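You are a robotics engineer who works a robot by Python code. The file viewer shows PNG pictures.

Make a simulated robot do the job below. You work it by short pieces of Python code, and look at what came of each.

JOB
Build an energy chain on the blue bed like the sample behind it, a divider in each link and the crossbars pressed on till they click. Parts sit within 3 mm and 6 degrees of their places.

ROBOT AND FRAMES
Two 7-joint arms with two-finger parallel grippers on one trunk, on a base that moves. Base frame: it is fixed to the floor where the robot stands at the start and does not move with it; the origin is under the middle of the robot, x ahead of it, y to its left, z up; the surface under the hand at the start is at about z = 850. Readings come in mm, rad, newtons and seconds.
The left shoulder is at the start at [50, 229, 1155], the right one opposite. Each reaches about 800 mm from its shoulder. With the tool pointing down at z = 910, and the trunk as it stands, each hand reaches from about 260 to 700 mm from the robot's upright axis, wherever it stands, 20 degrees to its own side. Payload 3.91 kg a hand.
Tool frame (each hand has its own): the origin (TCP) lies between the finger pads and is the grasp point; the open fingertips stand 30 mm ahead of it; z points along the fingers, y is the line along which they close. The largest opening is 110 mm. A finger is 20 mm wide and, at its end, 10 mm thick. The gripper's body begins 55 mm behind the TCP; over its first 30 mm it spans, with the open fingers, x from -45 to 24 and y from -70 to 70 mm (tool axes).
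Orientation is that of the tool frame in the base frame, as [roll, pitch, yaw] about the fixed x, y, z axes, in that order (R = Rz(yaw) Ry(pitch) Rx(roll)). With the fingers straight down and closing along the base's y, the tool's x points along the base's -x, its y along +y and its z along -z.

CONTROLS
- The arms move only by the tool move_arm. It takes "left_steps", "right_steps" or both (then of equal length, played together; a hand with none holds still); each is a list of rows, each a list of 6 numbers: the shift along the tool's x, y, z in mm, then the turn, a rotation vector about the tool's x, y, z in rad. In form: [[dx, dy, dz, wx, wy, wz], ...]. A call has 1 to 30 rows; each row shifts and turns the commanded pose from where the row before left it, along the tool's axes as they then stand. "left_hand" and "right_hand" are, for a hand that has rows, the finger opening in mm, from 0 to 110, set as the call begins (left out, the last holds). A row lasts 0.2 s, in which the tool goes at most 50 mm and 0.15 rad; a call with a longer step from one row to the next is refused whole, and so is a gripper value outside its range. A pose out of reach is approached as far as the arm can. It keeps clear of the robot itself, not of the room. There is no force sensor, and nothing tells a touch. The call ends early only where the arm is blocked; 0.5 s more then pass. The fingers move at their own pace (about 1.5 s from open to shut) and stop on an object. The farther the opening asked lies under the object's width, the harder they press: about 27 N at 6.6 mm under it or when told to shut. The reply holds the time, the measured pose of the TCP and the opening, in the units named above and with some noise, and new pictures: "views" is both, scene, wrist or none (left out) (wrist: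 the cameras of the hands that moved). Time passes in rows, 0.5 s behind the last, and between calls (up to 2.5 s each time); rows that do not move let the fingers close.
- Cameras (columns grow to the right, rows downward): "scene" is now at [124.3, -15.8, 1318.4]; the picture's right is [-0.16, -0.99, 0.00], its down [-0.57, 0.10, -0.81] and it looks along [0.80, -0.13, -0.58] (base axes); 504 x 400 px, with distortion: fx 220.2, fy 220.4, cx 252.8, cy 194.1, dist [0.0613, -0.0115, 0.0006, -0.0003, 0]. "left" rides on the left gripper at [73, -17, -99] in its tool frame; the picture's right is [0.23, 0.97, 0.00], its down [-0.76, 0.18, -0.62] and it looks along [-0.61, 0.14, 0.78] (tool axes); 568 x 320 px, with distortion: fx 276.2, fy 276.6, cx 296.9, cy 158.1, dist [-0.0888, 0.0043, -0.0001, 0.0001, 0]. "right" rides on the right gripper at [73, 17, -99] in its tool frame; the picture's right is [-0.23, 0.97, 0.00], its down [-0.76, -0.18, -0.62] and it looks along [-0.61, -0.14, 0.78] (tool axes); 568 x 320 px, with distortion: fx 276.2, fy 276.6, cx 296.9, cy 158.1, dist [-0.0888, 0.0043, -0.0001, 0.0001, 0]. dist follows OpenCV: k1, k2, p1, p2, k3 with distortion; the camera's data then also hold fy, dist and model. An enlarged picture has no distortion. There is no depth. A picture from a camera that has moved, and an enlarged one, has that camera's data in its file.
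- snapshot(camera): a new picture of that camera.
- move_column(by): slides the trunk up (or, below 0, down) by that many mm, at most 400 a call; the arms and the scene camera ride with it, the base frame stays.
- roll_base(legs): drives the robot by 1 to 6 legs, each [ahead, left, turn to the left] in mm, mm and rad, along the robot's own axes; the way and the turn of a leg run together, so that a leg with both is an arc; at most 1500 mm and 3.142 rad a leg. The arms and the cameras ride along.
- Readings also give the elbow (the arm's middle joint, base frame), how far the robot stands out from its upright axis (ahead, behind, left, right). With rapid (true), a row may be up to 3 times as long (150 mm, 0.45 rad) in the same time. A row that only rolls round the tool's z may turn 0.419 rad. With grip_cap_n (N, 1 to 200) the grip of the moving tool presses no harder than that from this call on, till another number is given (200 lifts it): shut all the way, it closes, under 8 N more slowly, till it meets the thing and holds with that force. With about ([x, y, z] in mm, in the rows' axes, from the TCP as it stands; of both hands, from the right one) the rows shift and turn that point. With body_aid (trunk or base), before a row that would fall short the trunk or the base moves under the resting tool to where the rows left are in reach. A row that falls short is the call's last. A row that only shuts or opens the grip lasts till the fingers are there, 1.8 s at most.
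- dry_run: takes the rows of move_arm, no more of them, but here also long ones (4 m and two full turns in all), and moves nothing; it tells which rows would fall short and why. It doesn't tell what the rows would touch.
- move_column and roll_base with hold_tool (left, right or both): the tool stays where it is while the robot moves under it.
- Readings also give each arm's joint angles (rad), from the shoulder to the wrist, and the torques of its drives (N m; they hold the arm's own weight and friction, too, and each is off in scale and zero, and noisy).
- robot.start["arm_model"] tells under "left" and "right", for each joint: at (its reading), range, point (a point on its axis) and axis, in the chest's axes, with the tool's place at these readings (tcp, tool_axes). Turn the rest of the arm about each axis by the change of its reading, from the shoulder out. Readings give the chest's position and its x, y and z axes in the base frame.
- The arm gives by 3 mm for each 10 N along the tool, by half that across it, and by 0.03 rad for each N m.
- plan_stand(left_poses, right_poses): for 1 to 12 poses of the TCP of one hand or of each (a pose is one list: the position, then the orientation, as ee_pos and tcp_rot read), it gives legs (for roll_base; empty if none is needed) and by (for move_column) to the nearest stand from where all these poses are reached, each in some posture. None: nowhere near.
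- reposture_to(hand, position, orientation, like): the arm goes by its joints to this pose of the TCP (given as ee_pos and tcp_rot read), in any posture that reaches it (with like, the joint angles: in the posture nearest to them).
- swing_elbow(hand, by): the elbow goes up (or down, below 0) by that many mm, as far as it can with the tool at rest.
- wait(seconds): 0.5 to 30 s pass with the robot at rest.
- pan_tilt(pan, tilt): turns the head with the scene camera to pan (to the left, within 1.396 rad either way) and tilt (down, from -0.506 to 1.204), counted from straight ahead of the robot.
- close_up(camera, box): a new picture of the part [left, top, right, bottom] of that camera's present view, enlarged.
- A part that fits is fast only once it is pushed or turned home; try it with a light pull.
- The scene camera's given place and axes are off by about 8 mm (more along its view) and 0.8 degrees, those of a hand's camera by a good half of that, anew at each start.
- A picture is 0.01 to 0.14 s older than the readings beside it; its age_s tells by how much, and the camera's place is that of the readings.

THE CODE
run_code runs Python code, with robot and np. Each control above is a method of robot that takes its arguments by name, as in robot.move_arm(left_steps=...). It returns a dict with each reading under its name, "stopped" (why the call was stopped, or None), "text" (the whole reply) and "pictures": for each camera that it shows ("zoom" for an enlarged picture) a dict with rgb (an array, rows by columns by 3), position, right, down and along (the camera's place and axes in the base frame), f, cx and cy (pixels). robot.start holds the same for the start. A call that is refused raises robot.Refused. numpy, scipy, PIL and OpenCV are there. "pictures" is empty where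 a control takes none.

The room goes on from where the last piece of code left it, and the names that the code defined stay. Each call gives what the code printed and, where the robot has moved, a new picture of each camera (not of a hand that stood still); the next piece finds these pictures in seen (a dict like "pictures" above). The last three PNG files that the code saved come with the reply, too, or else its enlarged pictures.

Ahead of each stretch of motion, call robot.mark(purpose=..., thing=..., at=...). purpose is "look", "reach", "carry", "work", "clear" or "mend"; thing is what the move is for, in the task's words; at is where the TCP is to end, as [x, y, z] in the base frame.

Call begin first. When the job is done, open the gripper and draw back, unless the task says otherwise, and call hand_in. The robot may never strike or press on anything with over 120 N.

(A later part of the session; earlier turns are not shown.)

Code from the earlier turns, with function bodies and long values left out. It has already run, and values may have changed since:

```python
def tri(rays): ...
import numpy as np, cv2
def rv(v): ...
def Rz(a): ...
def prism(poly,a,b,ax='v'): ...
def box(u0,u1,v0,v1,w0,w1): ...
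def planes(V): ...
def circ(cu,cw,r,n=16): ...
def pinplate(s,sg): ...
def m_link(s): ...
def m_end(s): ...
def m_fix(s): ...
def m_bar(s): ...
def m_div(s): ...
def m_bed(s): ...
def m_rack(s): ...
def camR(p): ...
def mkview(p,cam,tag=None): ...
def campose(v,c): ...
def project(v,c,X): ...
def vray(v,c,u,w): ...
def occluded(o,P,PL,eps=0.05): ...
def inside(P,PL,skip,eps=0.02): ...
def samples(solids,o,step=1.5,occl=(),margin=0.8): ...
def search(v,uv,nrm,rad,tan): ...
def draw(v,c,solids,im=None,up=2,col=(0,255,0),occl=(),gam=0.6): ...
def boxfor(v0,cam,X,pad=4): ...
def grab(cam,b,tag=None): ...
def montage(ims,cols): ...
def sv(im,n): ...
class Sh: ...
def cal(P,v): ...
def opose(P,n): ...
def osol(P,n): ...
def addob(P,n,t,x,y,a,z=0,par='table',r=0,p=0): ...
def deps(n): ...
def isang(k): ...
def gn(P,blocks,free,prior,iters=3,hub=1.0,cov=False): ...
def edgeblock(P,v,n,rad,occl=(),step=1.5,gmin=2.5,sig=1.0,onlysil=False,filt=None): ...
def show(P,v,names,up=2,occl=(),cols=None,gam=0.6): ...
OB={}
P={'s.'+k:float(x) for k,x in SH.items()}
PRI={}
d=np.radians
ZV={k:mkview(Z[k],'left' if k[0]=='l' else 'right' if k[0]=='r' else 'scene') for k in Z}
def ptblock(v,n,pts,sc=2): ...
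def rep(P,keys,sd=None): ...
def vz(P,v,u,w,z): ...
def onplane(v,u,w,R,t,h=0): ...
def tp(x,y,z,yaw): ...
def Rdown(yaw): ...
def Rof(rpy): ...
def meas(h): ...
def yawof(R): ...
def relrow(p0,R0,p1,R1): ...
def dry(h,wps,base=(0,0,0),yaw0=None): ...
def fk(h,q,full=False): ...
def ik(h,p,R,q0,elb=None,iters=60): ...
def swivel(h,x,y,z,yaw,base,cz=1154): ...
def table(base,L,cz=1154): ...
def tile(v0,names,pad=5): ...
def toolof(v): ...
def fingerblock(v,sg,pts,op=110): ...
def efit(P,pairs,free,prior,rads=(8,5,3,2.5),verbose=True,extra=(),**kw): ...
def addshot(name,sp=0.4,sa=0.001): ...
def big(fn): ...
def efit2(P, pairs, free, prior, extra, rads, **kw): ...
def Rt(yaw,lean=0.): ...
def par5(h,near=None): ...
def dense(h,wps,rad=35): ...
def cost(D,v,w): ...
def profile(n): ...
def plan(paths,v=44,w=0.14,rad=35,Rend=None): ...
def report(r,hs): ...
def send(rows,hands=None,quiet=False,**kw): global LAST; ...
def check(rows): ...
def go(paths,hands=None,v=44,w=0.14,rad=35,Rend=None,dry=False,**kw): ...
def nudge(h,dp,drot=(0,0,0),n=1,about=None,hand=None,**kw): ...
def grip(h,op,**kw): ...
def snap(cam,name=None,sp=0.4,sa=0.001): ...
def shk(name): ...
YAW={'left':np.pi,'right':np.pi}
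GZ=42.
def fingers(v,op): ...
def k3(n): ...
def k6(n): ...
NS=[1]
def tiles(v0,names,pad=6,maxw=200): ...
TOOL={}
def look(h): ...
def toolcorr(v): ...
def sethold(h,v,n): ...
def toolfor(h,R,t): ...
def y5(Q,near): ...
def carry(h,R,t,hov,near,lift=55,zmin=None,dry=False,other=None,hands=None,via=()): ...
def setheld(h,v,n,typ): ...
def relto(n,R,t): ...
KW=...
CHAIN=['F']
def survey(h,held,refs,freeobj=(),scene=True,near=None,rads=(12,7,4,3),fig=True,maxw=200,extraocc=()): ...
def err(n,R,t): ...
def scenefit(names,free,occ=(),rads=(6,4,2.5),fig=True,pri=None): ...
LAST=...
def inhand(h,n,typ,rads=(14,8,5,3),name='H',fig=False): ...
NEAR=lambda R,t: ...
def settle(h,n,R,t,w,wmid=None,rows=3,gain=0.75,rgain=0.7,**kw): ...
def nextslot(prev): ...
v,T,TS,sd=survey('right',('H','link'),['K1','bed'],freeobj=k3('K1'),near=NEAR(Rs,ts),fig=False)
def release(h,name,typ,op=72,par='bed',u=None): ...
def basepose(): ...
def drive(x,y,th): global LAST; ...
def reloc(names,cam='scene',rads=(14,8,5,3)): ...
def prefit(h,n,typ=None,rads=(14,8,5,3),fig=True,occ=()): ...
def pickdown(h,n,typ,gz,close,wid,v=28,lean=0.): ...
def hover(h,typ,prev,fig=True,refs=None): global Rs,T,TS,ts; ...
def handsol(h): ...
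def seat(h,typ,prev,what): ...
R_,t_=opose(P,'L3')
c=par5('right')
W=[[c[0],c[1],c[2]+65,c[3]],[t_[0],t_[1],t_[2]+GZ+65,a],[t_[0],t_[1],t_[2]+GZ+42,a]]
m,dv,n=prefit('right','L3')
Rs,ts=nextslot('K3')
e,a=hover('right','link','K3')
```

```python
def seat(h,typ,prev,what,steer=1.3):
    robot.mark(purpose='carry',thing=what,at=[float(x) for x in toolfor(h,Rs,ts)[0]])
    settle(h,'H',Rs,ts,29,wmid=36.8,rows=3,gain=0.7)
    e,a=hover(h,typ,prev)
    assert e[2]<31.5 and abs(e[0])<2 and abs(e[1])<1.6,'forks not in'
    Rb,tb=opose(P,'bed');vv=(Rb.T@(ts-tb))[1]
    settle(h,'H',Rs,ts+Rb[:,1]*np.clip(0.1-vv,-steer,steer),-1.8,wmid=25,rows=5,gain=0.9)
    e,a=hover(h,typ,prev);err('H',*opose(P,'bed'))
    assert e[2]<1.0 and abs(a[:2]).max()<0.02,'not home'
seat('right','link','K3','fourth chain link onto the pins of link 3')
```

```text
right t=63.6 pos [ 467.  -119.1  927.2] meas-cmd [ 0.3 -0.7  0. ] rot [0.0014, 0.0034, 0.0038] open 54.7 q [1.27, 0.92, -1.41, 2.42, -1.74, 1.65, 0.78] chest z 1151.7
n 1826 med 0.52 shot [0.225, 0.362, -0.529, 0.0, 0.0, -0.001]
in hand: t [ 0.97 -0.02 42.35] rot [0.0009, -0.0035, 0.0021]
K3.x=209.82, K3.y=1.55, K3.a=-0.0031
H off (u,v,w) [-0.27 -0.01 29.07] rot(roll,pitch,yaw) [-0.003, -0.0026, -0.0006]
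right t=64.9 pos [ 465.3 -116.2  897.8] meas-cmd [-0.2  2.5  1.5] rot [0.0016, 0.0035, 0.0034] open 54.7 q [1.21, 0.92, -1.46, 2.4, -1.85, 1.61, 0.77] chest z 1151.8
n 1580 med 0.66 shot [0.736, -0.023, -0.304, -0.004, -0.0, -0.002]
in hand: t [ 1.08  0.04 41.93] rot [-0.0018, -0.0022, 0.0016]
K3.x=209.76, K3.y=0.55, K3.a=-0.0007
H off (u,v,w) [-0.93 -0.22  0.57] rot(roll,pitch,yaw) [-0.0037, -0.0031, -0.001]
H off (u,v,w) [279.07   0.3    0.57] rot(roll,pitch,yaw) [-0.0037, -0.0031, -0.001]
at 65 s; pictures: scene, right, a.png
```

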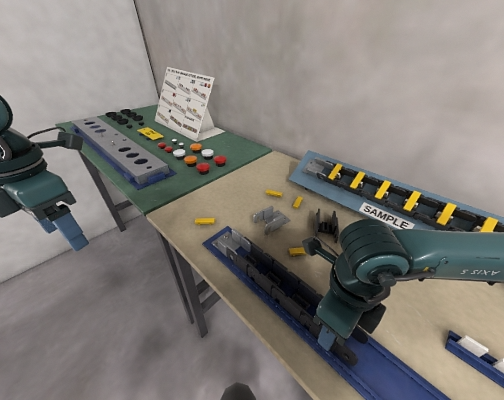

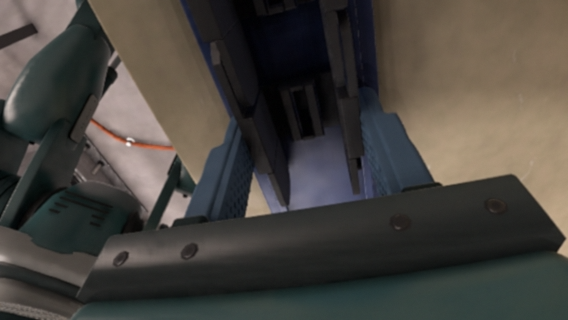

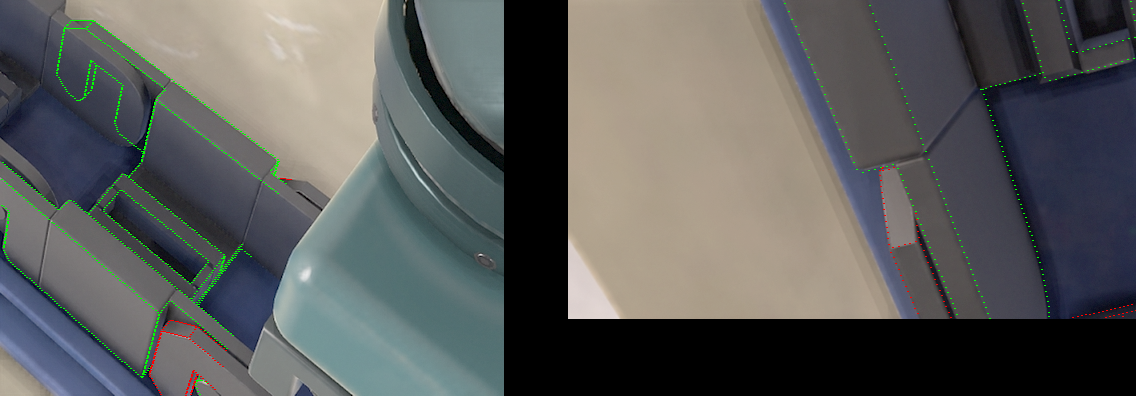

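```python
robot.mark(purpose='clear',thing='fourth chain link',at=[490,-118,990])
release('right','K4','link');P['K4.z']=0.2;CHAIN.append('K4')
c=par5('right')
go({'right':[[c[0],c[1],c[2]+65,c[3]],[c[0]+40,c[1]+10,990,c[3]]]})
robot.mark(purpose='reach',thing='the last two links and the end bracket (step square to the table)',at=[699,21,893])
drive(150,-175,0)
s,TS=scenefit(['K2','K3','K4','bed','L2','L4','E'],k3('K2')+k3('K3')+k3('K4')+k3('L2')+k3('L4')+k3('E'),rads=(10,6,4,2.5))
```

```text
right t=66.7 pos [ 506.3 -107.3  991.3] meas-cmd [0.8 1.4 1.3] rot [0.002, 0.0036, 0.0034] open 71.9 q [1.41, 0.97, -1.28, 2.33, -1.53, 1.74, 0.64] chest z 1152.6
left pred [ 584.   113.6 1039.6] meas [ 581.9  115.2 1039.7]
right pred [ 478.3 -366.1  991.3] meas [ 477.8 -364.   989.2]
base [151.5, -174.6, 0.001] None [526.0, 295.0, 555.0, 538.0] t 69.4
n 4164 med|r| 0.57 inl 0.75
K2.x=140.43, K2.y=1.56, K2.a=-0.0032, K3.x=210.50, K3.y=0.82, K3.a=-0.0029, K4.x=279.93, K4.y=0.78, K4.a=-0.0023, L2.x=698.92, L2.y=20.30, L2.a=0.5191, L4.x=763.87, L4.y=-416.51, L4.a=1.6307, E.x=618.74, E.y=144.89, E.a=-0.1880, s48.0=-0.02, s48.1=0.02, s48.2=0.29, s48.3=-0.0002, s48.4=0.0015, s48.5=0.0006
at 69 s; pictures: scene, right, left, a.png
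```

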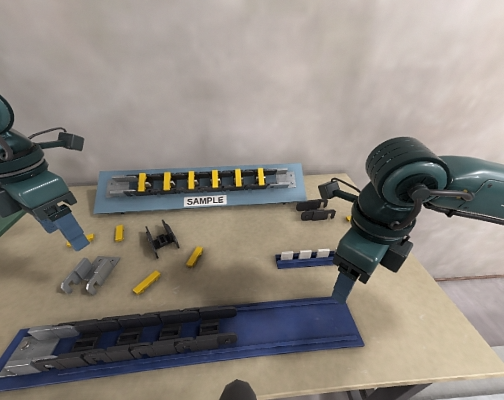

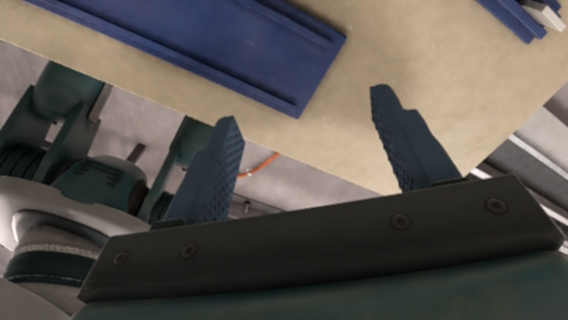

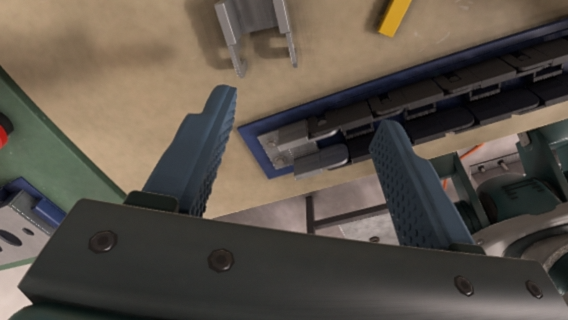

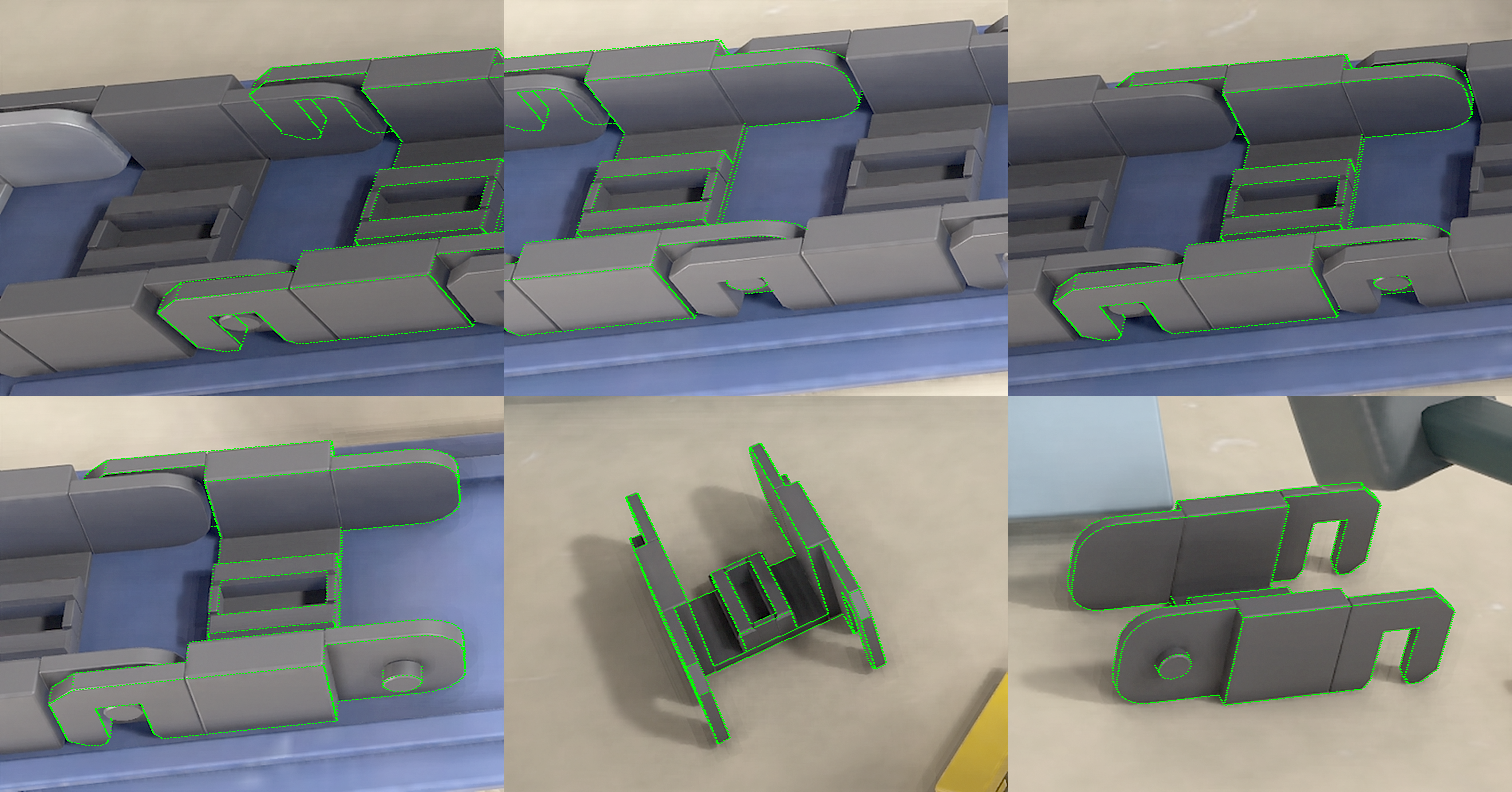

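```python
tL4=[t for t,n in TS if n=='L4'][0]
Rb_=opose(P,'smp');print(onplane(tL4,168,108,*Rb_),onplane(ZV['a2'],295/2,316/2,*Rb_))
R2,t2=opose(P,'L2');R4,t4=opose(P,'L4');aL=P['L2.a']+2*np.pi;aR=P['L4.a']-np.pi;g4=t4+R4@[-5,0,0]
print(np.degrees([YAW['left'],YAW['right'],aL,aR]))
WL=[[t2[0]-10,t2[1]+8,t2[2]+GZ+85,aL],[t2[0],t2[1],t2[2]+GZ+42,aL]];WR=[[g4[0]-10,g4[1],t4[2]+GZ+85,aR],[g4[0],g4[1],t4[2]+GZ+55,aR]]
robot.mark(purpose='reach',thing='fifth and sixth chain links',at=[float(t2[0]),float(t2[1]),float(t2[2]+GZ)])
go({'left':WL,'right':WR},{'left':78,'right':68})
m,dv,n=prefit('left','L2',fig=False);assert m<0.9 and dv<3.5 and n>300
pickdown('left','L2','link',GZ,47,(52,57))
Rs,ts=nextslot('K4')
robot.mark(purpose='carry',thing='fifth chain link',at=[float(x) for x in toolfor('left',Rs,ts)[0]])
carry('left',Rs,ts,39.5,d(270),lift=62)
e,a=hover('left','link','K4')
```

```text
[ 807.63 -405.62  870.14] [ 805.17 -402.36  868.45]
[324.99  40.11 389.74 -86.56]
left t=73.4 pos [698.2  20.4 934.3] meas-cmd [-0.7  0.1 -0.2] rot [-0.0001, 0.0034, -0.0051] open 77.7 q [1.57, 0.6, -1.66, 1.36, -1.54, 1.48, 1.27] chest z 1150.0
right t=73.4 pos [ 762.6 -421.3  948.5] meas-cmd [-1.6  0.2  1. ] rot [0.0022, -0.0025, -0.0012] open 68.2 q [1.45, 0.49, -1.35, 0.95, -1.75, 1.64, 1.95] chest z 1150.0
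n 427 med|r| 0.77 inl 0.61
L2 moved [-1.073, 1.572, -0.007]
left t=74.3 pos [697.1  21.5 893.5] meas-cmd [-0.7 -0.4  0.5] rot [-0.002, 0.0023, -0.0004] open 77.7 q [1.5, 0.59, -1.69, 1.34, -1.59, 1.41, 1.27] chest z 1150.0
n 558 med|r| 0.46 inl 0.77
H.x=1.04, H.y=-0.48, H.z=-0.39, H.a=0.0102, H.r=-0.0018, H.p=0.0026
in hand: t [ 1.53  0.34 42.33] rot [0.0005, -0.0026, 0.0092]
opening 55.2
n 563 med|r| 0.49 inl 0.75
H.x=1.10, H.y=0.24, H.z=-0.30, H.a=0.0032, H.r=-0.0010, H.p=0.0049
in hand: t [ 1.44 -0.12 42.19] rot [0.0015, 0.0003, 0.0018]
left t=79.1 pos [ 463.6 -185.5  937.7] meas-cmd [-2.1  0.9 -0.2] rot [-0.0006, 0.0021, 0.0023] open 55.1 q [1.56, 0.25, -1.65, 2.02, -1.61, 1.5, 0.2] chest z 1153.6
n 2164 med 0.73 shot [-1.186, -0.857, 0.182, -0.005, 0.003, 0.002]
in hand: t [ 1.54 -0.02 42.12] rot [0.0018, -0.0043, 0.0001]
K4.x=279.21, K4.y=0.51, K4.a=0.0017
H off (u,v,w) [-0.04 -0.72 39.67] rot(roll,pitch,yaw) [-0.0045, -0.0005, 0.0029]
at 79 s; pictures: scene, right, left, a.png
```

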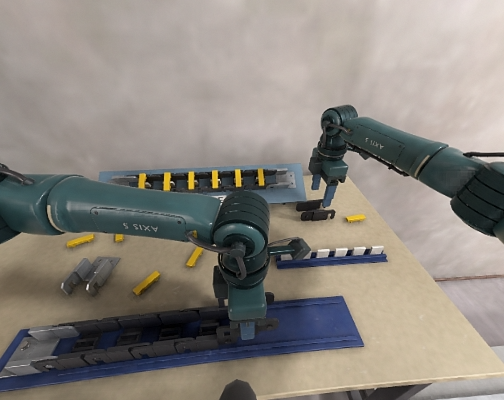

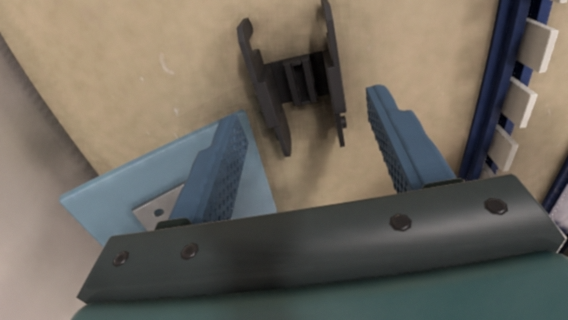

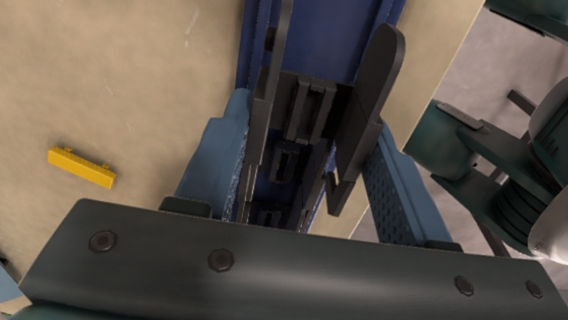

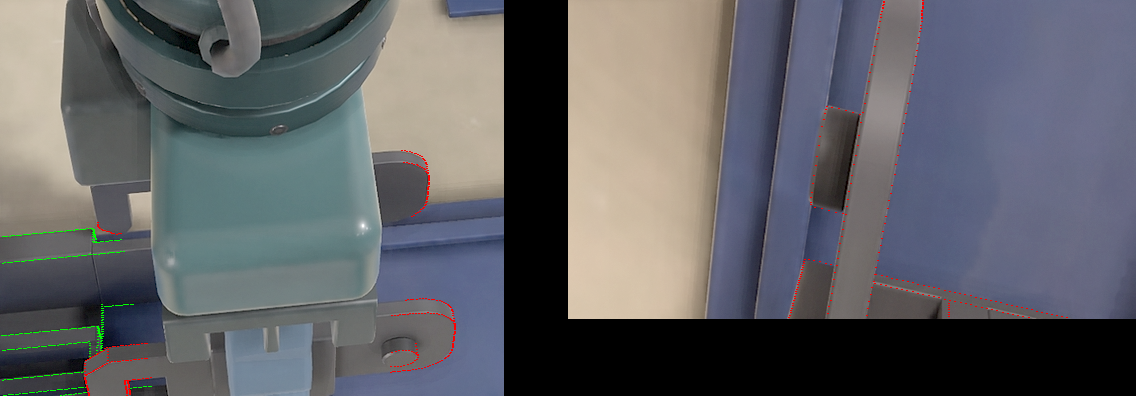

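```python
v,T2,_,sd=survey('left',('H','link'),['K3','K4','bed'],freeobj=k3('K4'),scene=False,near=NEAR(Rs,ts)+[0,25,-10],fig=True);rep(P,k3('K4'),sd)
Rs,ts=nextslot('K4');e,a=err('H',Rs,ts);print(len(TS),len(T))
sv(montage([show(P,t,['K4','bed','H'],up=1,occl=[handsol('left')]) for t in TS],2),'b')
```

```text
n 1442 med 0.79 shot [-0.446, -0.738, 0.293, -0.001, -0.001, 0.001]
in hand: t [ 1.78 -0.14 41.73] rot [0.0009, -0.0042, -0.0015]
K4.x=279.94(0.12), K4.y=0.35(0.03), K4.a=-0.0020(0.0009)
H off (u,v,w) [ 0.1  -0.45 39.75] rot(roll,pitch,yaw) [-0.0017, -0.0035, -0.0003]
2 6
at 79 s; pictures: a.png, b.png
```

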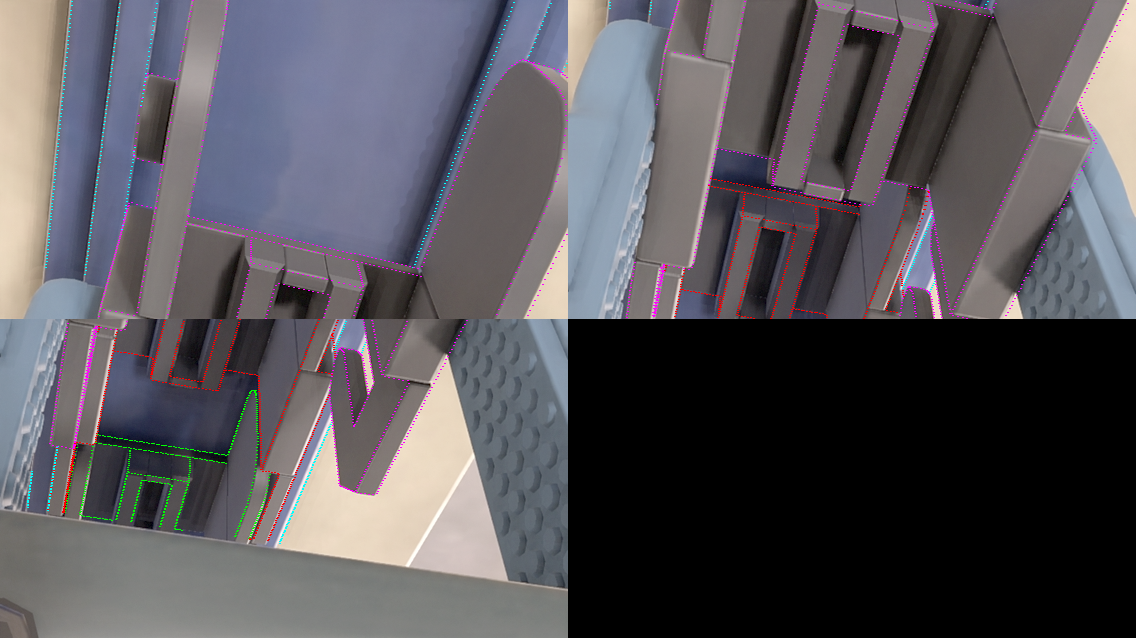

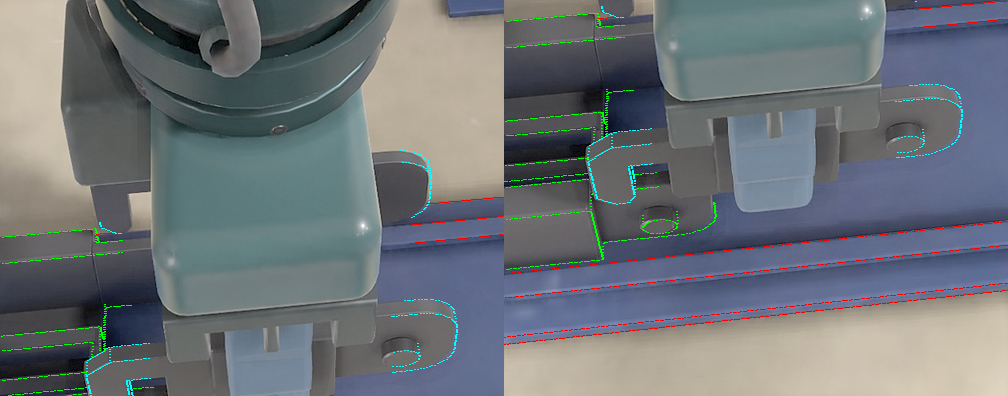

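```python
def hover(h,typ,prev,fig=True,refs=None):
    global Rs,ts,TS,T
    i=CHAIN.index(prev)
    v,T,TS,sd=survey(h,('H',typ),refs or CHAIN[max(i-1,0):i+1]+['bed'],freeobj=k3(prev),near=box(-75,52,-30,30,0,70)@Rs.T+ts,fig=False);rep(P,k3(prev))
    Rs,ts=nextslot(prev);e,a=err('H',Rs,ts)
    if fig: sv(montage([show(P,t,[prev,'H'],up=1,occl=[handsol(h)]) for t in TS[-1:]+T[len(T)//2:len(T)//2+1]],2),'a')
    return e,a
def look(h):
    NS[0]+=1;nm='%s%d'%(h[0],NS[0]);v=snap(h,nm,*( (0.8,0.002) if h!='scene' else (0.6,0.0015)))
    if h!='scene': TOOL[h]=toolof(v)+(LAST['time'],)
    return v
seat('left','link','K4','fifth chain link onto the pins of link 4')
```

```text
left t=79.9 pos [ 464.9 -184.8  928.8] meas-cmd [-1.1  1.7  1.6] rot [-0.0011, 0.0023, 0.0031] open 55.1 q [1.54, 0.25, -1.66, 2.02, -1.64, 1.49, 0.2] chest z 1153.6
n 1924 med 0.79 shot [-0.738, -0.586, -1.23, 0.001, 0.002, 0.004]
in hand: t [ 1.66 -0.05 41.93] rot [0.0007, -0.0051, 0.0007]
K4.x=279.75, K4.y=0.48, K4.a=0.0006
H off (u,v,w) [-0.1   0.59 30.  ] rot(roll,pitch,yaw) [-0.0039, -0.0059, 0.0026]
left t=81.4 pos [ 464.6 -187.2  898.5] meas-cmd [-0.4 -0.5  3.1] rot [-0.0023, 0.0031, -0.0041] open 55.1 q [1.49, 0.24, -1.72, 2.0, -1.71, 1.46, 0.19] chest z 1153.7
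n 1508 med 0.80 shot [-0.252, -1.128, -0.537, -0.002, 0.001, 0.007]
in hand: t [ 1.73 -0.13 41.9 ] rot [0.0032, -0.0065, 0.0019]
K4.x=280.64, K4.y=0.83, K4.a=-0.0108
H off (u,v,w) [ 0.66 -0.53  0.52] rot(roll,pitch,yaw) [-0.0029, -0.0011, -0.009]
H off (u,v,w) [351.    -0.08   0.52] rot(roll,pitch,yaw) [-0.0029, -0.0011, -0.009]
at 81 s; pictures: scene, left, a.png
```

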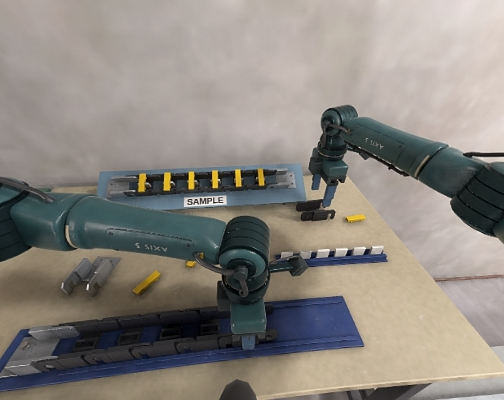

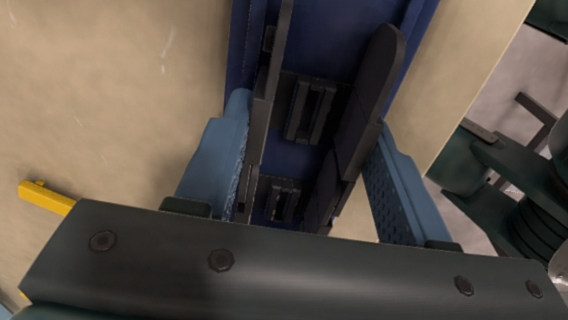

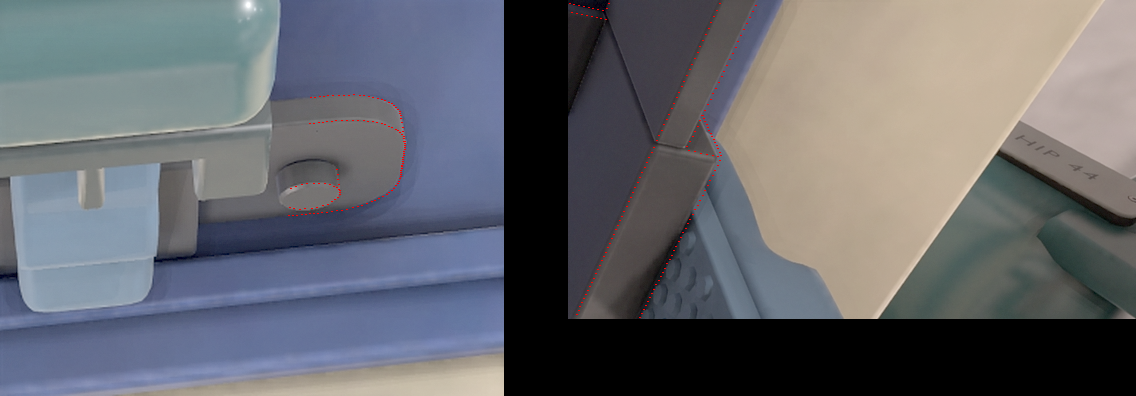

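```python
robot.mark(purpose='clear',thing='fifth chain link',at=[465,-188,965])
release('left','K5','link');P['K5.z']=0.2;CHAIN.append('K5')
RE,tE=opose(P,'E');aE=P['E.a']+2*np.pi;c=par5('left')
W=[[c[0],c[1],c[2]+65,c[3]],[tE[0],tE[1],tE[2]+GZ+68,aE],[tE[0],tE[1],tE[2]+GZ+42,aE]]
go({'left':W+[[tE[0],tE[1],tE[2]+GZ,aE],[tE[0],tE[1],960,aE],[464,-328,960,d(269.5)],[464,-328,896,d(269.5)]]},dry=True)
robot.mark(purpose='reach',thing='end bracket',at=[float(tE[0]),float(tE[1]),float(tE[2]+GZ)])
go({'left':W},{'left':78})
print(prefit('right','L4',fig=False))
Rv=look('right');z1=grab('right',[215,95,275,150])
sv((255*(z1['rgb']/255.)**0.7).astype(np.uint8),'a')
```

```text
rows 28 every row is in reach
left t=85.1 pos [617.  145.6 933.6] meas-cmd [-1.7  0.7 -0.9] rot [-0.0039, 0.0038, -0.005] open 78.0 q [1.54, 1.06, -1.63, 1.72, -1.59, 1.49, 0.47] chest z 1154.1
n 582 med|r| 0.60 inl 0.74
L4 moved [0.149, 0.886, -0.001]
(np.float64(0.5969982292156855), np.float64(0.8860991148300741), 582)
at 85 s; pictures: scene, left, a.png
```

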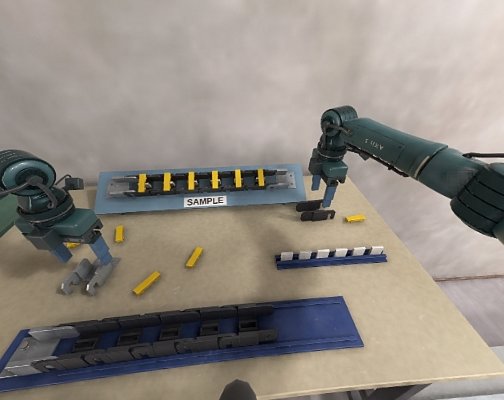

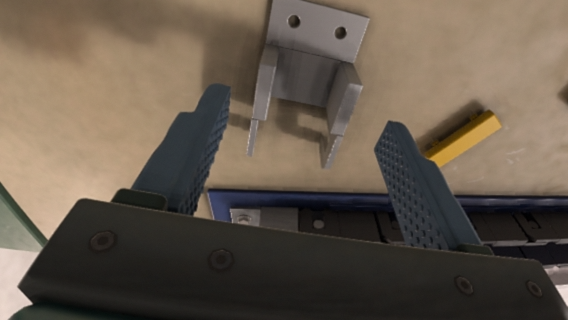

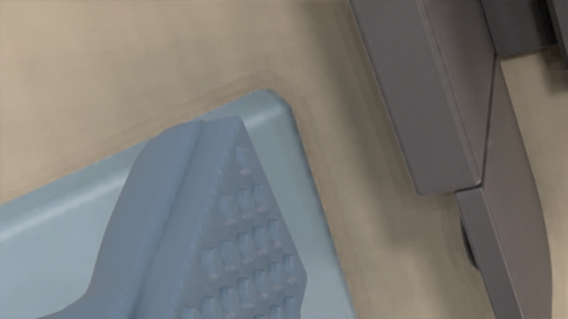

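```python
X,e_=tri([vray(z1,cal(P,z1),287,108),vray(tL4,cal(P,tL4),168,108),vray(ZV['a2'],cal(P,ZV['a2']),147.5,158)]);print(X,e_)
print(vz(P,z1,268,88,X[2]-5),vz(P,z1,0,205,X[2]-5))
R4,t4=opose(P,'L4');g4=t4+R4@[-6,0,0];Q=Rdown(P['L4.a']-np.pi)
F_=box(-10,10,34,44,0,30)@Q.T+g4+[0,0,GZ+3];print(F_.min(0),F_.max(0))
F_=box(-10,10,-44,-34,0,30)@Q.T+g4+[0,0,GZ+3];print(F_.min(0),F_.max(0))
```

```text
[ 807.45 -404.17  868.9 ] [np.float64(0.8571911727688217), np.float64(1.91487453400186), np.float64(1.870492151299484)]
[ 811.02 -403.94  863.9 ] [ 853.11 -392.53  863.9 ]
[ 719.86 -434.18  865.48] [ 731.02 -413.63  895.48]
[ 797.73 -429.6   865.48] [ 808.88 -409.05  895.48]
at 85 s; pictures: none, as the robot has not moved
```

```python
robot.mark(purpose='reach',thing='sixth chain link',at=[float(g4[0]),float(g4[1]),float(g4[2]+GZ+3)])
go({'right':[[g4[0]+0.3,g4[1]-0.3,g4[2]+GZ+3,P['L4.a']-np.pi]]},v=22)
m,dv=inhand('right','L4','link');assert m<1 and dv<4
grip('right',47,quiet=True);print(LAST['right_opening'])
m,dv=inhand('right','L4','link');assert m<1 and 52<LAST['right_opening']<57
Rs,ts=nextslot('K5');p,Q=toolfor('right',Rs,ts+[0,0,39.5]);yw,ln=y5(Q,d(90));c=par5('right')
W=[[c[0]-8,c[1],c[2]+72,c[3]],[p[0],p[1],968,yw,ln],[p[0],p[1],p[2],yw,ln]]
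robot.mark(purpose='carry',thing='sixth chain link',at=[float(x) for x in toolfor('right',Rs,ts)[0]])
go({'right':W},Rend={'right':Q},rad=25)
e,a=hover('right','link','K5')
```

```text
right t=86.2 pos [ 764.7 -420.7  895. ] meas-cmd [ 0.   1.2 -0.5] rot [0.0022, -0.0025, 0.002] open 68.2 q [1.36, 0.47, -1.36, 0.9, -1.78, 1.54, 1.93] chest z 1154.1
n 600 med|r| 0.39 inl 0.88
H.x=-0.32, H.y=-0.02, H.z=-0.39, H.a=0.0004, H.r=-0.0038, H.p=0.0048
in hand: t [-5.97  0.51 45.53] rot [0.0021, 0.0075, -0.0004]
55.0
n 598 med|r| 0.37 inl 0.85
H.x=-0.09, H.y=0.59, H.z=-0.66, H.a=-0.0016, H.r=0.0008, H.p=0.0050
in hand: t [-5.77  0.03 45.78] rot [0.0036, 0.007, -0.0019]
right t=92.7 pos [ 462.2 -253.4  942.5] meas-cmd [-2.1 -0.9  1. ] rot [0.0059, -0.003, 0.002] open 55.0 q [1.36, 0.56, -1.44, 2.24, -1.7, 1.7, 0.09] chest z 1154.1
n 1723 med 0.63 shot [0.454, 0.322, -0.24, 0.001, 0.0, -0.0]
in hand: t [-5.71  0.04 45.54] rot [0.0017, 0.0044, -0.0013]
K5.x=350.99, K5.y=-0.08, K5.a=-0.0068
H off (u,v,w) [ 1.63 -0.85 42.21] rot(roll,pitch,yaw) [0.0023, 0.0033, 0.0009]
at 93 s; pictures: scene, right, a.png
```

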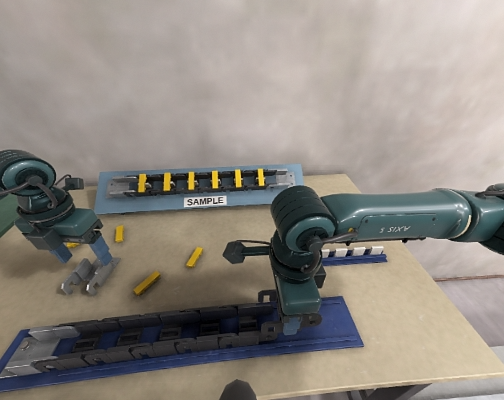

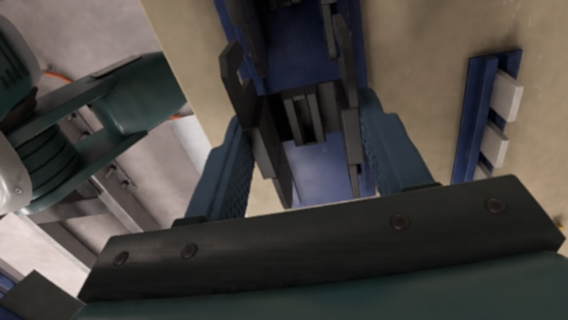

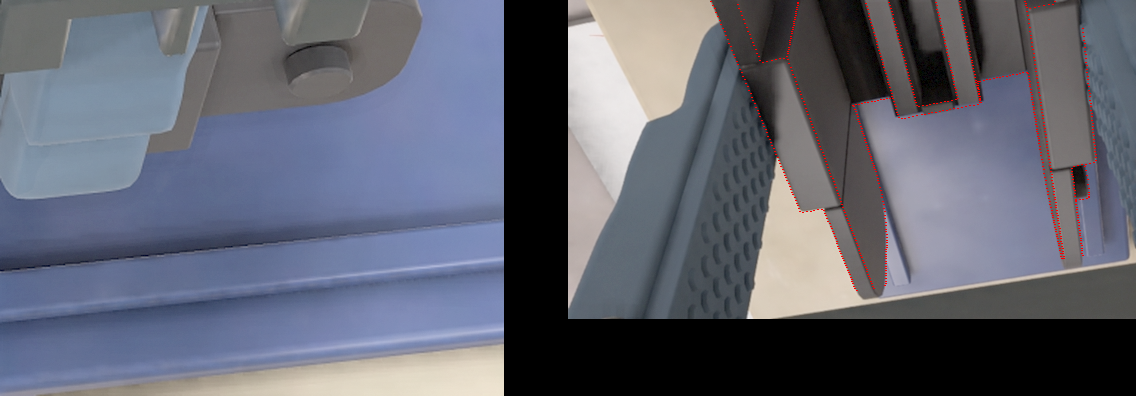

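```python
seat('right','link','K5','sixth chain link onto the pins of link 5')
```

```text
right t=93.6 pos [ 462.6 -252.4  930.3] meas-cmd [-2.3 -1.2  2.1] rot [-0.0017, -0.0026, 0.0006] open 55.0 q [1.34, 0.55, -1.47, 2.22, -1.74, 1.68, 0.09] chest z 1154.1
n 1642 med 0.71 shot [0.521, -0.313, -0.49, -0.005, 0.001, 0.001]
in hand: t [-5.72  0.03 45.63] rot [0.0007, 0.0051, -0.0009]
K5.x=351.56, K5.y=-0.29, K5.a=-0.0055
H off (u,v,w) [ 0.95 -0.07 28.92] rot(roll,pitch,yaw) [0.0005, -0.0108, -0.0007]
right t=94.8 pos [ 465.3 -251.3  901.6] meas-cmd [-0.3 -0.6  4. ] rot [-0.0013, -0.0039, 0.0001] open 55.0 q [1.28, 0.56, -1.52, 2.2, -1.83, 1.64, 0.06] chest z 1154.2
n 1561 med 0.68 shot [0.4, 0.197, -0.032, 0.002, -0.002, 0.0]
in hand: t [-5.81  0.07 45.66] rot [0.0003, -0.0, -0.001]
K5.x=351.19, K5.y=0.19, K5.a=-0.0036
H off (u,v,w) [-0.04  0.58  0.32] rot(roll,pitch,yaw) [-0.0024, -0.0014, 0.0004]
H off (u,v,w) [420.85   0.64   0.32] rot(roll,pitch,yaw) [-0.0024, -0.0014, 0.0004]
at 95 s; pictures: scene, right, a.png
```

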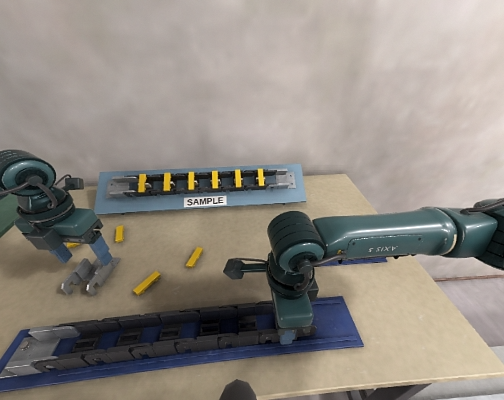

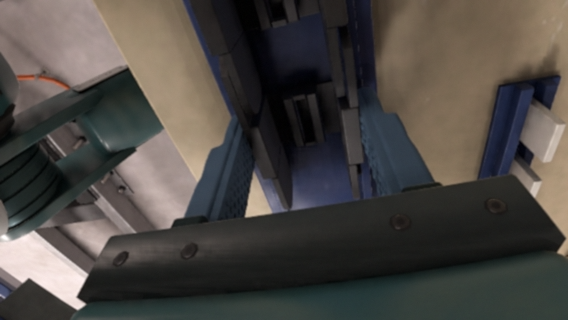

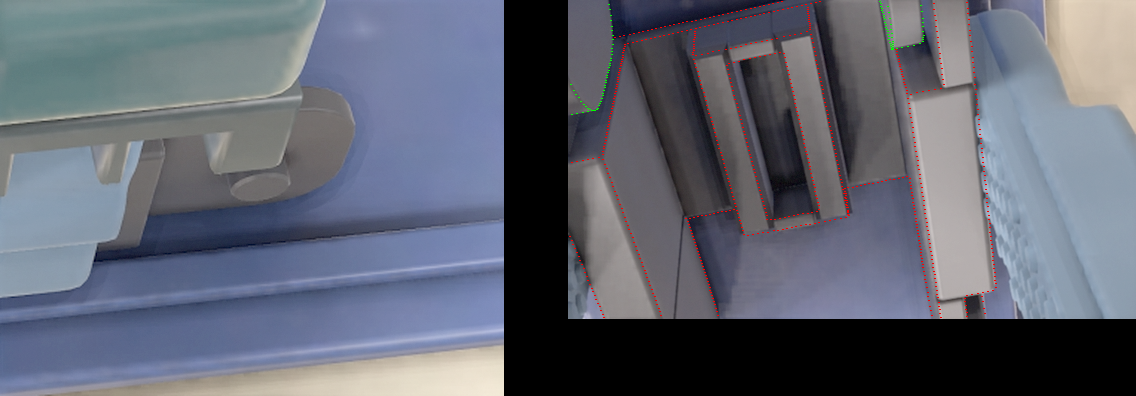

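```python
Rv=look('right');z1=grab('right',[255,88,355,148]);s=look('scene');z2=tile(s,box(-20,20,-12,12,0,12)@Rs.T+opose(P,'K4')[1],3)
def br(v,g=0.5,up=1): 
    im=v['rgb'].astype(float);im=im/np.percentile(im,99.5);return cv2.resize((255*np.clip(im,0,1)**g).astype(np.uint8),None,fx=up,fy=up,interpolation=cv2.INTER_CUBIC)
sv(montage([br(z1,0.7,1.6),br(z2,0.8,1.6)],2),'a')
```

```text
at 95 s; pictures: a.png
```

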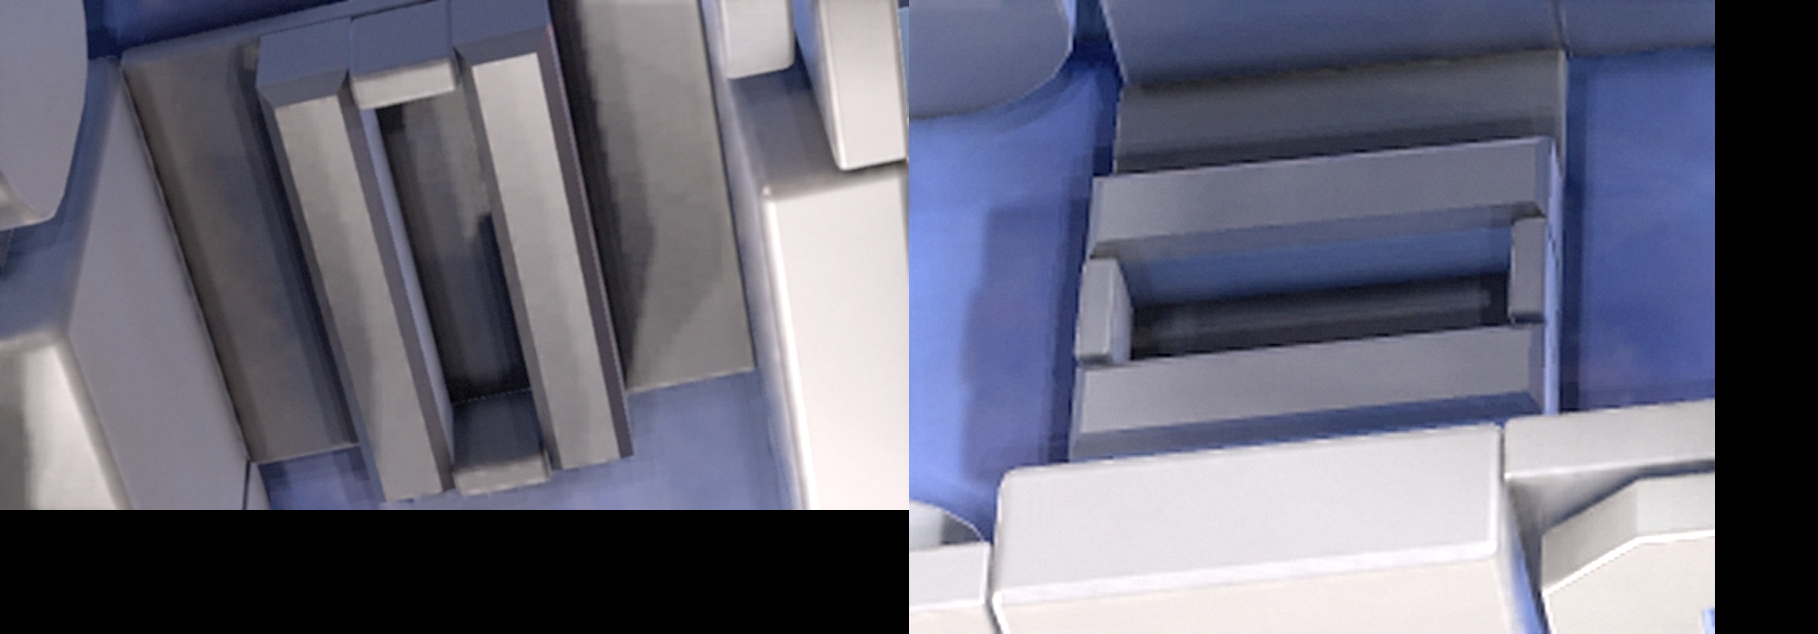

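```python
SOCKV=[(t,'H',dict(occl=[handsol('right')])) for t in T];SOCKP=opose(P,'H');ZS=(z1,z2)
robot.mark(purpose='clear',thing='sixth chain link',at=[590,-550,1000])
release('right','K6','link');P['K6.z']=0.2;CHAIN.append('K6')
c=par5('right')
go({'right':[[c[0],c[1],c[2]+70,c[3]],[590,-550,1000,d(89.6)]]},rad=50)
robot.mark(purpose='reach',thing='end bracket',at=[float(tE[0]),float(tE[1]),float(tE[2]+GZ)])
m,dv,n=prefit('left','E',fig=False);assert m<1.0 and dv<3.5 and n>200
pickdown('left','E','end',GZ,47,(52,57))
Rs,ts=nextslot('K6')
robot.mark(purpose='carry',thing='end bracket',at=[float(x) for x in toolfor('left',Rs,ts)[0]])
carry('left',Rs,ts,39.5,d(270),lift=70)
e,a=hover('left','end','K6')
```

```text
right t=98.2 pos [ 591.  -550.6 1002.7] meas-cmd [ 1.  -0.6  2.7] rot [0.002, 0.0006, 0.0042] open 71.8 q [1.47, 1.22, -1.32, 1.77, -1.57, 1.73, -1.02] chest z 1153.6
n 195 med|r| 1.05 inl 0.48
E moved [-1.987, 0.541, 0.028]
Traceback (most recent call last):
  File "code62", line 8, in <module>
    m,dv,n=prefit('left','E',fig=False);assert m<1.0 and dv<3.5 and n>200
                                               ^^^^^^^^^^^^^^^^^^^^^^^^^^
AssertionError
at 98 s; pictures: scene, right, 500_zoom.png, 501_zoom.png
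```

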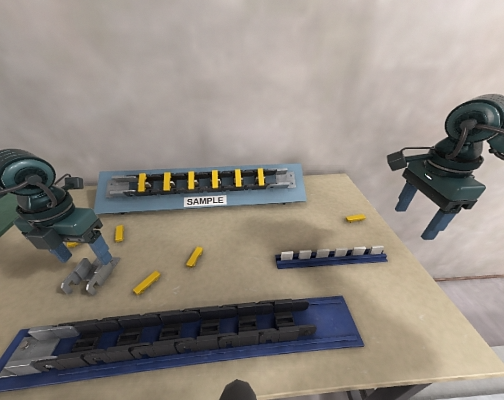

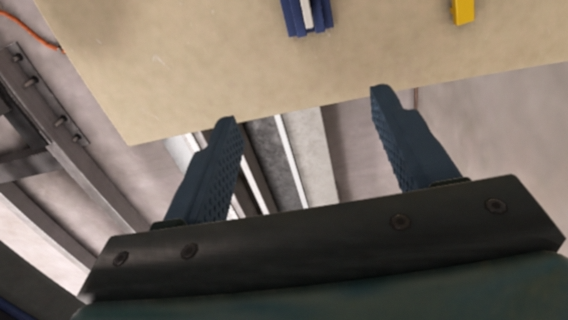

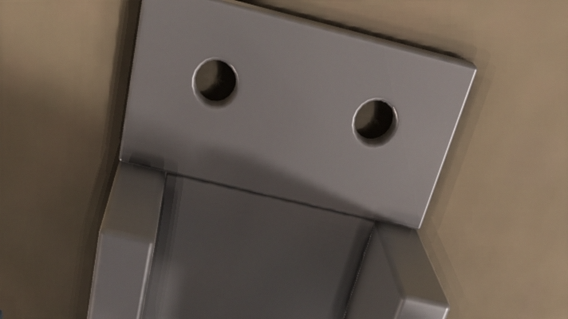

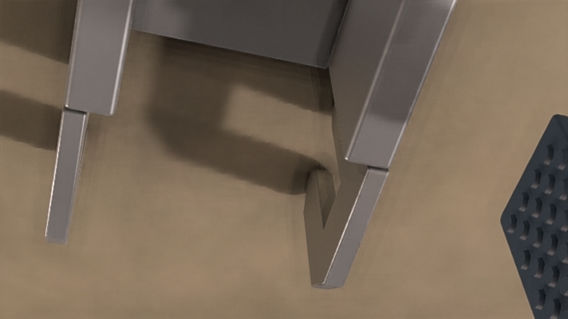

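```python
P['E.x'],P['E.y'],P['E.a']=618.6,145.5,-0.187
KW['end']=dict(gmin=1.5)
v,T,TS,sd=survey('left',None,['E'],freeobj=k3('E'),rads=(10,7,4,3));rep(P,k3('E'),sd)
```

```text
n 691 med 0.58 shot [0.733, -1.116, 1.153, 0.003, -0.003, -0.002]
E.x=618.33(0.65), E.y=146.64(0.65), E.a=-0.1638(0.0023)
at 98 s; pictures: a.png
```

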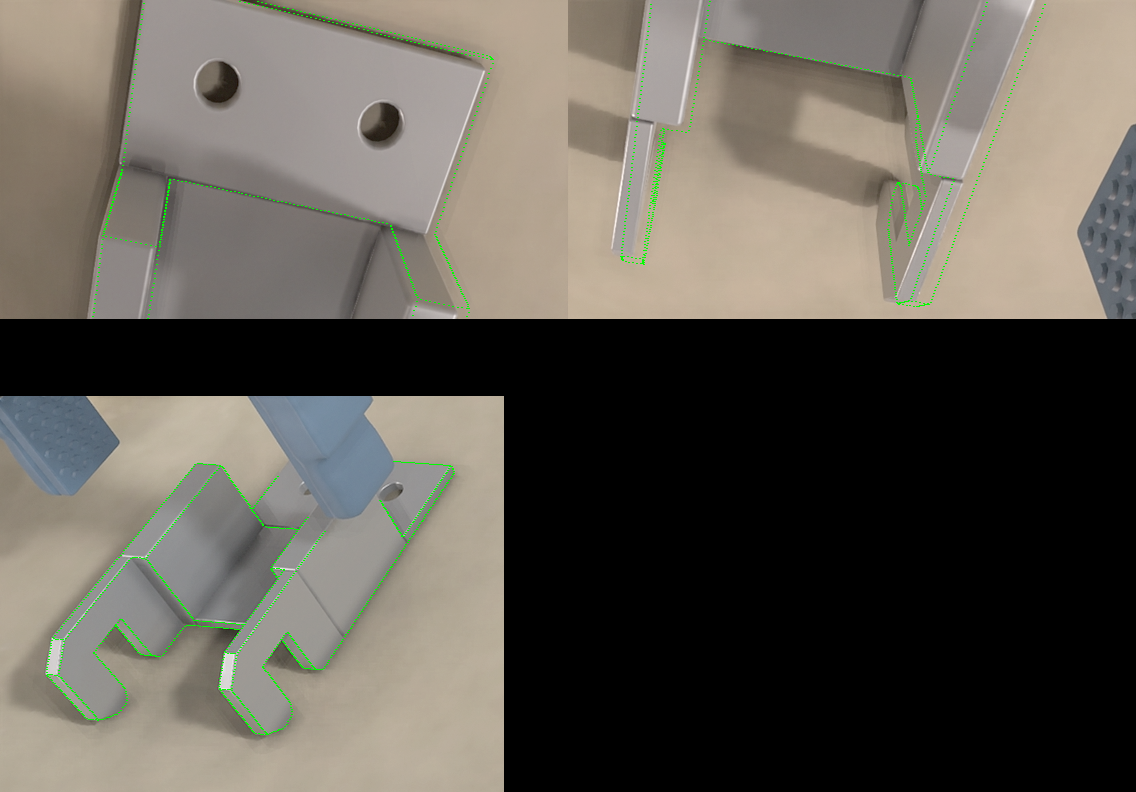

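```python
def coarse(prs,rng=4.0,step=0.4,dz=(-3,-2,-1,0,1,2,3),cap=8):
    "best world shift of the things in prs (one camera shot)"
    v0=prs[0][0];o,Rc=campose(v0,cal(P,v0));data=[]
    for p in prs:
        v,n=p[:2];kw=p[2] if len(p)>2 else {}
        if 'gx' not in v:
            g=cv2.GaussianBlur(v['g'],(0,0),1.2);v['gx']=cv2.Sobel(g,cv2.CV_32F,1,0,ksize=3)/8;v['gy']=cv2.Sobel(g,cv2.CV_32F,0,1,ksize=3)/8
        sol=osol(P,n);PL=[planes(V) for m in kw.get('occl',()) if not(isinstance(m,str) and m==n) for V in (osol(P,m) if isinstance(m,str) else m)]
        A,B,T_,SI=samples(sol,o,kw.get('step',1.5)*1.3,PL);W=np.vstack(sol)
        if kw.get('onlysil'): A,B,T_=A[SI],B[SI],T_[SI]
        X=W[A]*(1-T_[:,None])+W[B]*T_[:,None];e=W[B]-W[A];e/=np.linalg.norm(e,axis=1)[:,None];c=cal(P,v)
        uv=project(v,c,X);tn=project(v,c,X+0.1*e)-uv;tn/=np.linalg.norm(tn,axis=1)[:,None]+1e-9;h,w=v['rgb'].shape[:2]
        ok=(uv[:,0]>0)&(uv[:,0]<w)&(uv[:,1]>0)&(uv[:,1]<h)&((X-o)@Rc[:,2]>20)
        if ok.sum(): data.append((v,c,X[ok],np.c_[-tn[ok,1],tn[ok,0]]))
    if not data: return np.zeros(3)
    ax=np.vstack([x[2] for x in data]).mean(0)-o;ax/=np.linalg.norm(ax);e1=np.cross(Rc[:,1],ax);e1/=np.linalg.norm(e1);e2=np.cross(ax,e1)
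    g1=np.arange(-rng,rng+1e-6,step);C=np.array([a*e1+b*e2+z*ax for z in dz for a in g1 for b in g1]);sc=np.zeros(len(C))
    for v,c,X,nr in data:
        q=project(v,c,X[None]+C[:,None]).astype(np.float32)
        gx=cv2.remap(v['gx'],q[...,0],q[...,1],cv2.INTER_LINEAR);gy=cv2.remap(v['gy'],q[...,0],q[...,1],cv2.INTER_LINEAR)
        sc+=np.minimum(np.sqrt(((gx*nr[None,:,0,None]+gy*nr[None,:,1,None])**2).mean(-1)),cap).sum(1)
    sc*=1-0.002*(C**2).sum(1)
    return C[sc.argmax()]
def shiftob(n,dv):
    R,t=opose(P,n);Rp=R@(Rz(P[n+'.a'])@rv([P[n+'.r'],P[n+'.p'],0])).T
    for k,x in zip('xyz',Rp.T@dv): P[n+'.'+k]+=x
def shiftshot(v,dv):
    for i,x in enumerate(v['R'].T@(-dv)): P[v['shot']+'.%d'%i]+=x
def survey(h,held,refs,freeobj=(),scene=True,near=None,rads=(7,5,4,3),fig=True,maxw=200,extraocc=(),sk={}):
    v=look(h);HS=handsol(h);names=list(refs)+([held[0]] if held else [])
    if held: setheld(h,v,held[0],held[1])
    if near is None: near=[n for n in names if OB[n]['t'] not in('bed','rack')]
    T=tiles(v,near,maxw=maxw);fr=shk(v['shot']);pri=dict(PRI);TS=[]
    if scene:
        s=look('scene');TS=tiles(s,near,maxw=90);fr+=shk(s['shot'])
    oc=[n for n in names if OB[n]['t'] not in('bed',)]+[HS]+list(extraocc)
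    prs=[(t,n,dict(occl=oc,**KW[OB[n]['t']])) for t in T for n in names];pss=[(t,n,dict(occl=oc,sig=0.6,**KW[OB[n]['t']])) for t in TS for n in names]
    dv=coarse([p for p in prs if p[1] in refs],rng=3.2,dz=(-2,-1,0,1,2));shiftshot(v,dv)
    if held:
        setheld(h,v,held[0],held[1]);dh=coarse([p for p in prs if p[1]==held[0]],rng=1.5,step=0.3,dz=(-1,0,1));shiftob(held[0],dh)
        fr+=k6(held[0]);pri.update({k:(P[k],1.5 if k[-1] in 'xyz' else sk.get('rot',0.02)) for k in k6(held[0])})
    if pss:
        ds=coarse([p for p in pss if p[1] in refs],rng=2.1,step=0.3,dz=(0,));shiftshot(s,ds)
    for k in freeobj:
        fr.append(k);pri[k]=(P[k],0.02 if isang(k) else 1.0)
    for rad in rads:
        bl=[edgeblock(P,p[0],p[1],rad if p[0]['cam']!='scene' else max(2.5,rad*0.6),**p[2]) for p in prs+pss]
        r,sd=gn(P,[b for b in bl if b],fr,pri,iters=2,hub=max(0.8,rad/3))
    print('n',len(r),'med %.2f'%np.median(np.abs(r)),'shot',np.array([P[k] for k in shk(v['shot'])]).round(3).tolist());survey.med=np.median(np.abs(r))
    if held: sethold(h,v,held[0])
    if fig:
        ims=[show(P,t,names,up=1,occl=[HS]+list(extraocc)) for t in T[:4]+TS[:2]]
        sv(montage(ims,2 if len(ims)<5 else 3),'a')
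    return v,T,TS,sd
def inhand(h,n,typ,rads=(6,4,3),name='H',fig=False,occ=(),rng=4):
    v=look(h);HS=handsol(h);addob(P,name,typ,0,0,0,par=opose(P,n));T=tiles(v,[name],maxw=200,pad=10)
    prs=[(t,name,dict(occl=[HS]+list(occ),**KW[typ])) for t in T];shiftob(name,coarse(prs,rng=rng))
    r,sd=efit(P,prs,k6(name),{k:(0,0.01) for k in(name+'.r',name+'.p')},rads=rads);rep(P,k6(name))
    sethold(h,v,name)
    if fig: sv(montage([show(P,t,[name],up=1,occl=[HS]+list(occ)) for t in T],2),'a')
    return np.median(np.abs(r)),np.abs([P[name+'.x'],P[name+'.y']]).max()
P['E.x'],P['E.y'],P['E.a']=618.6,145.5,-0.187
print(inhand('left','E','end',fig=True))
```

```text
n 478 med|r| 0.47 inl 0.80
H.x=-1.66, H.y=2.20, H.z=0.15, H.a=-0.0005, H.r=0.0000, H.p=0.0052
in hand: t [ 0.94 -1.6  82.69] rot [0.0039, 0.0019, 0.005]
(np.float64(0.4670464131887934), np.float64(2.1977441102230313))
at 98 s; pictures: a.png
```

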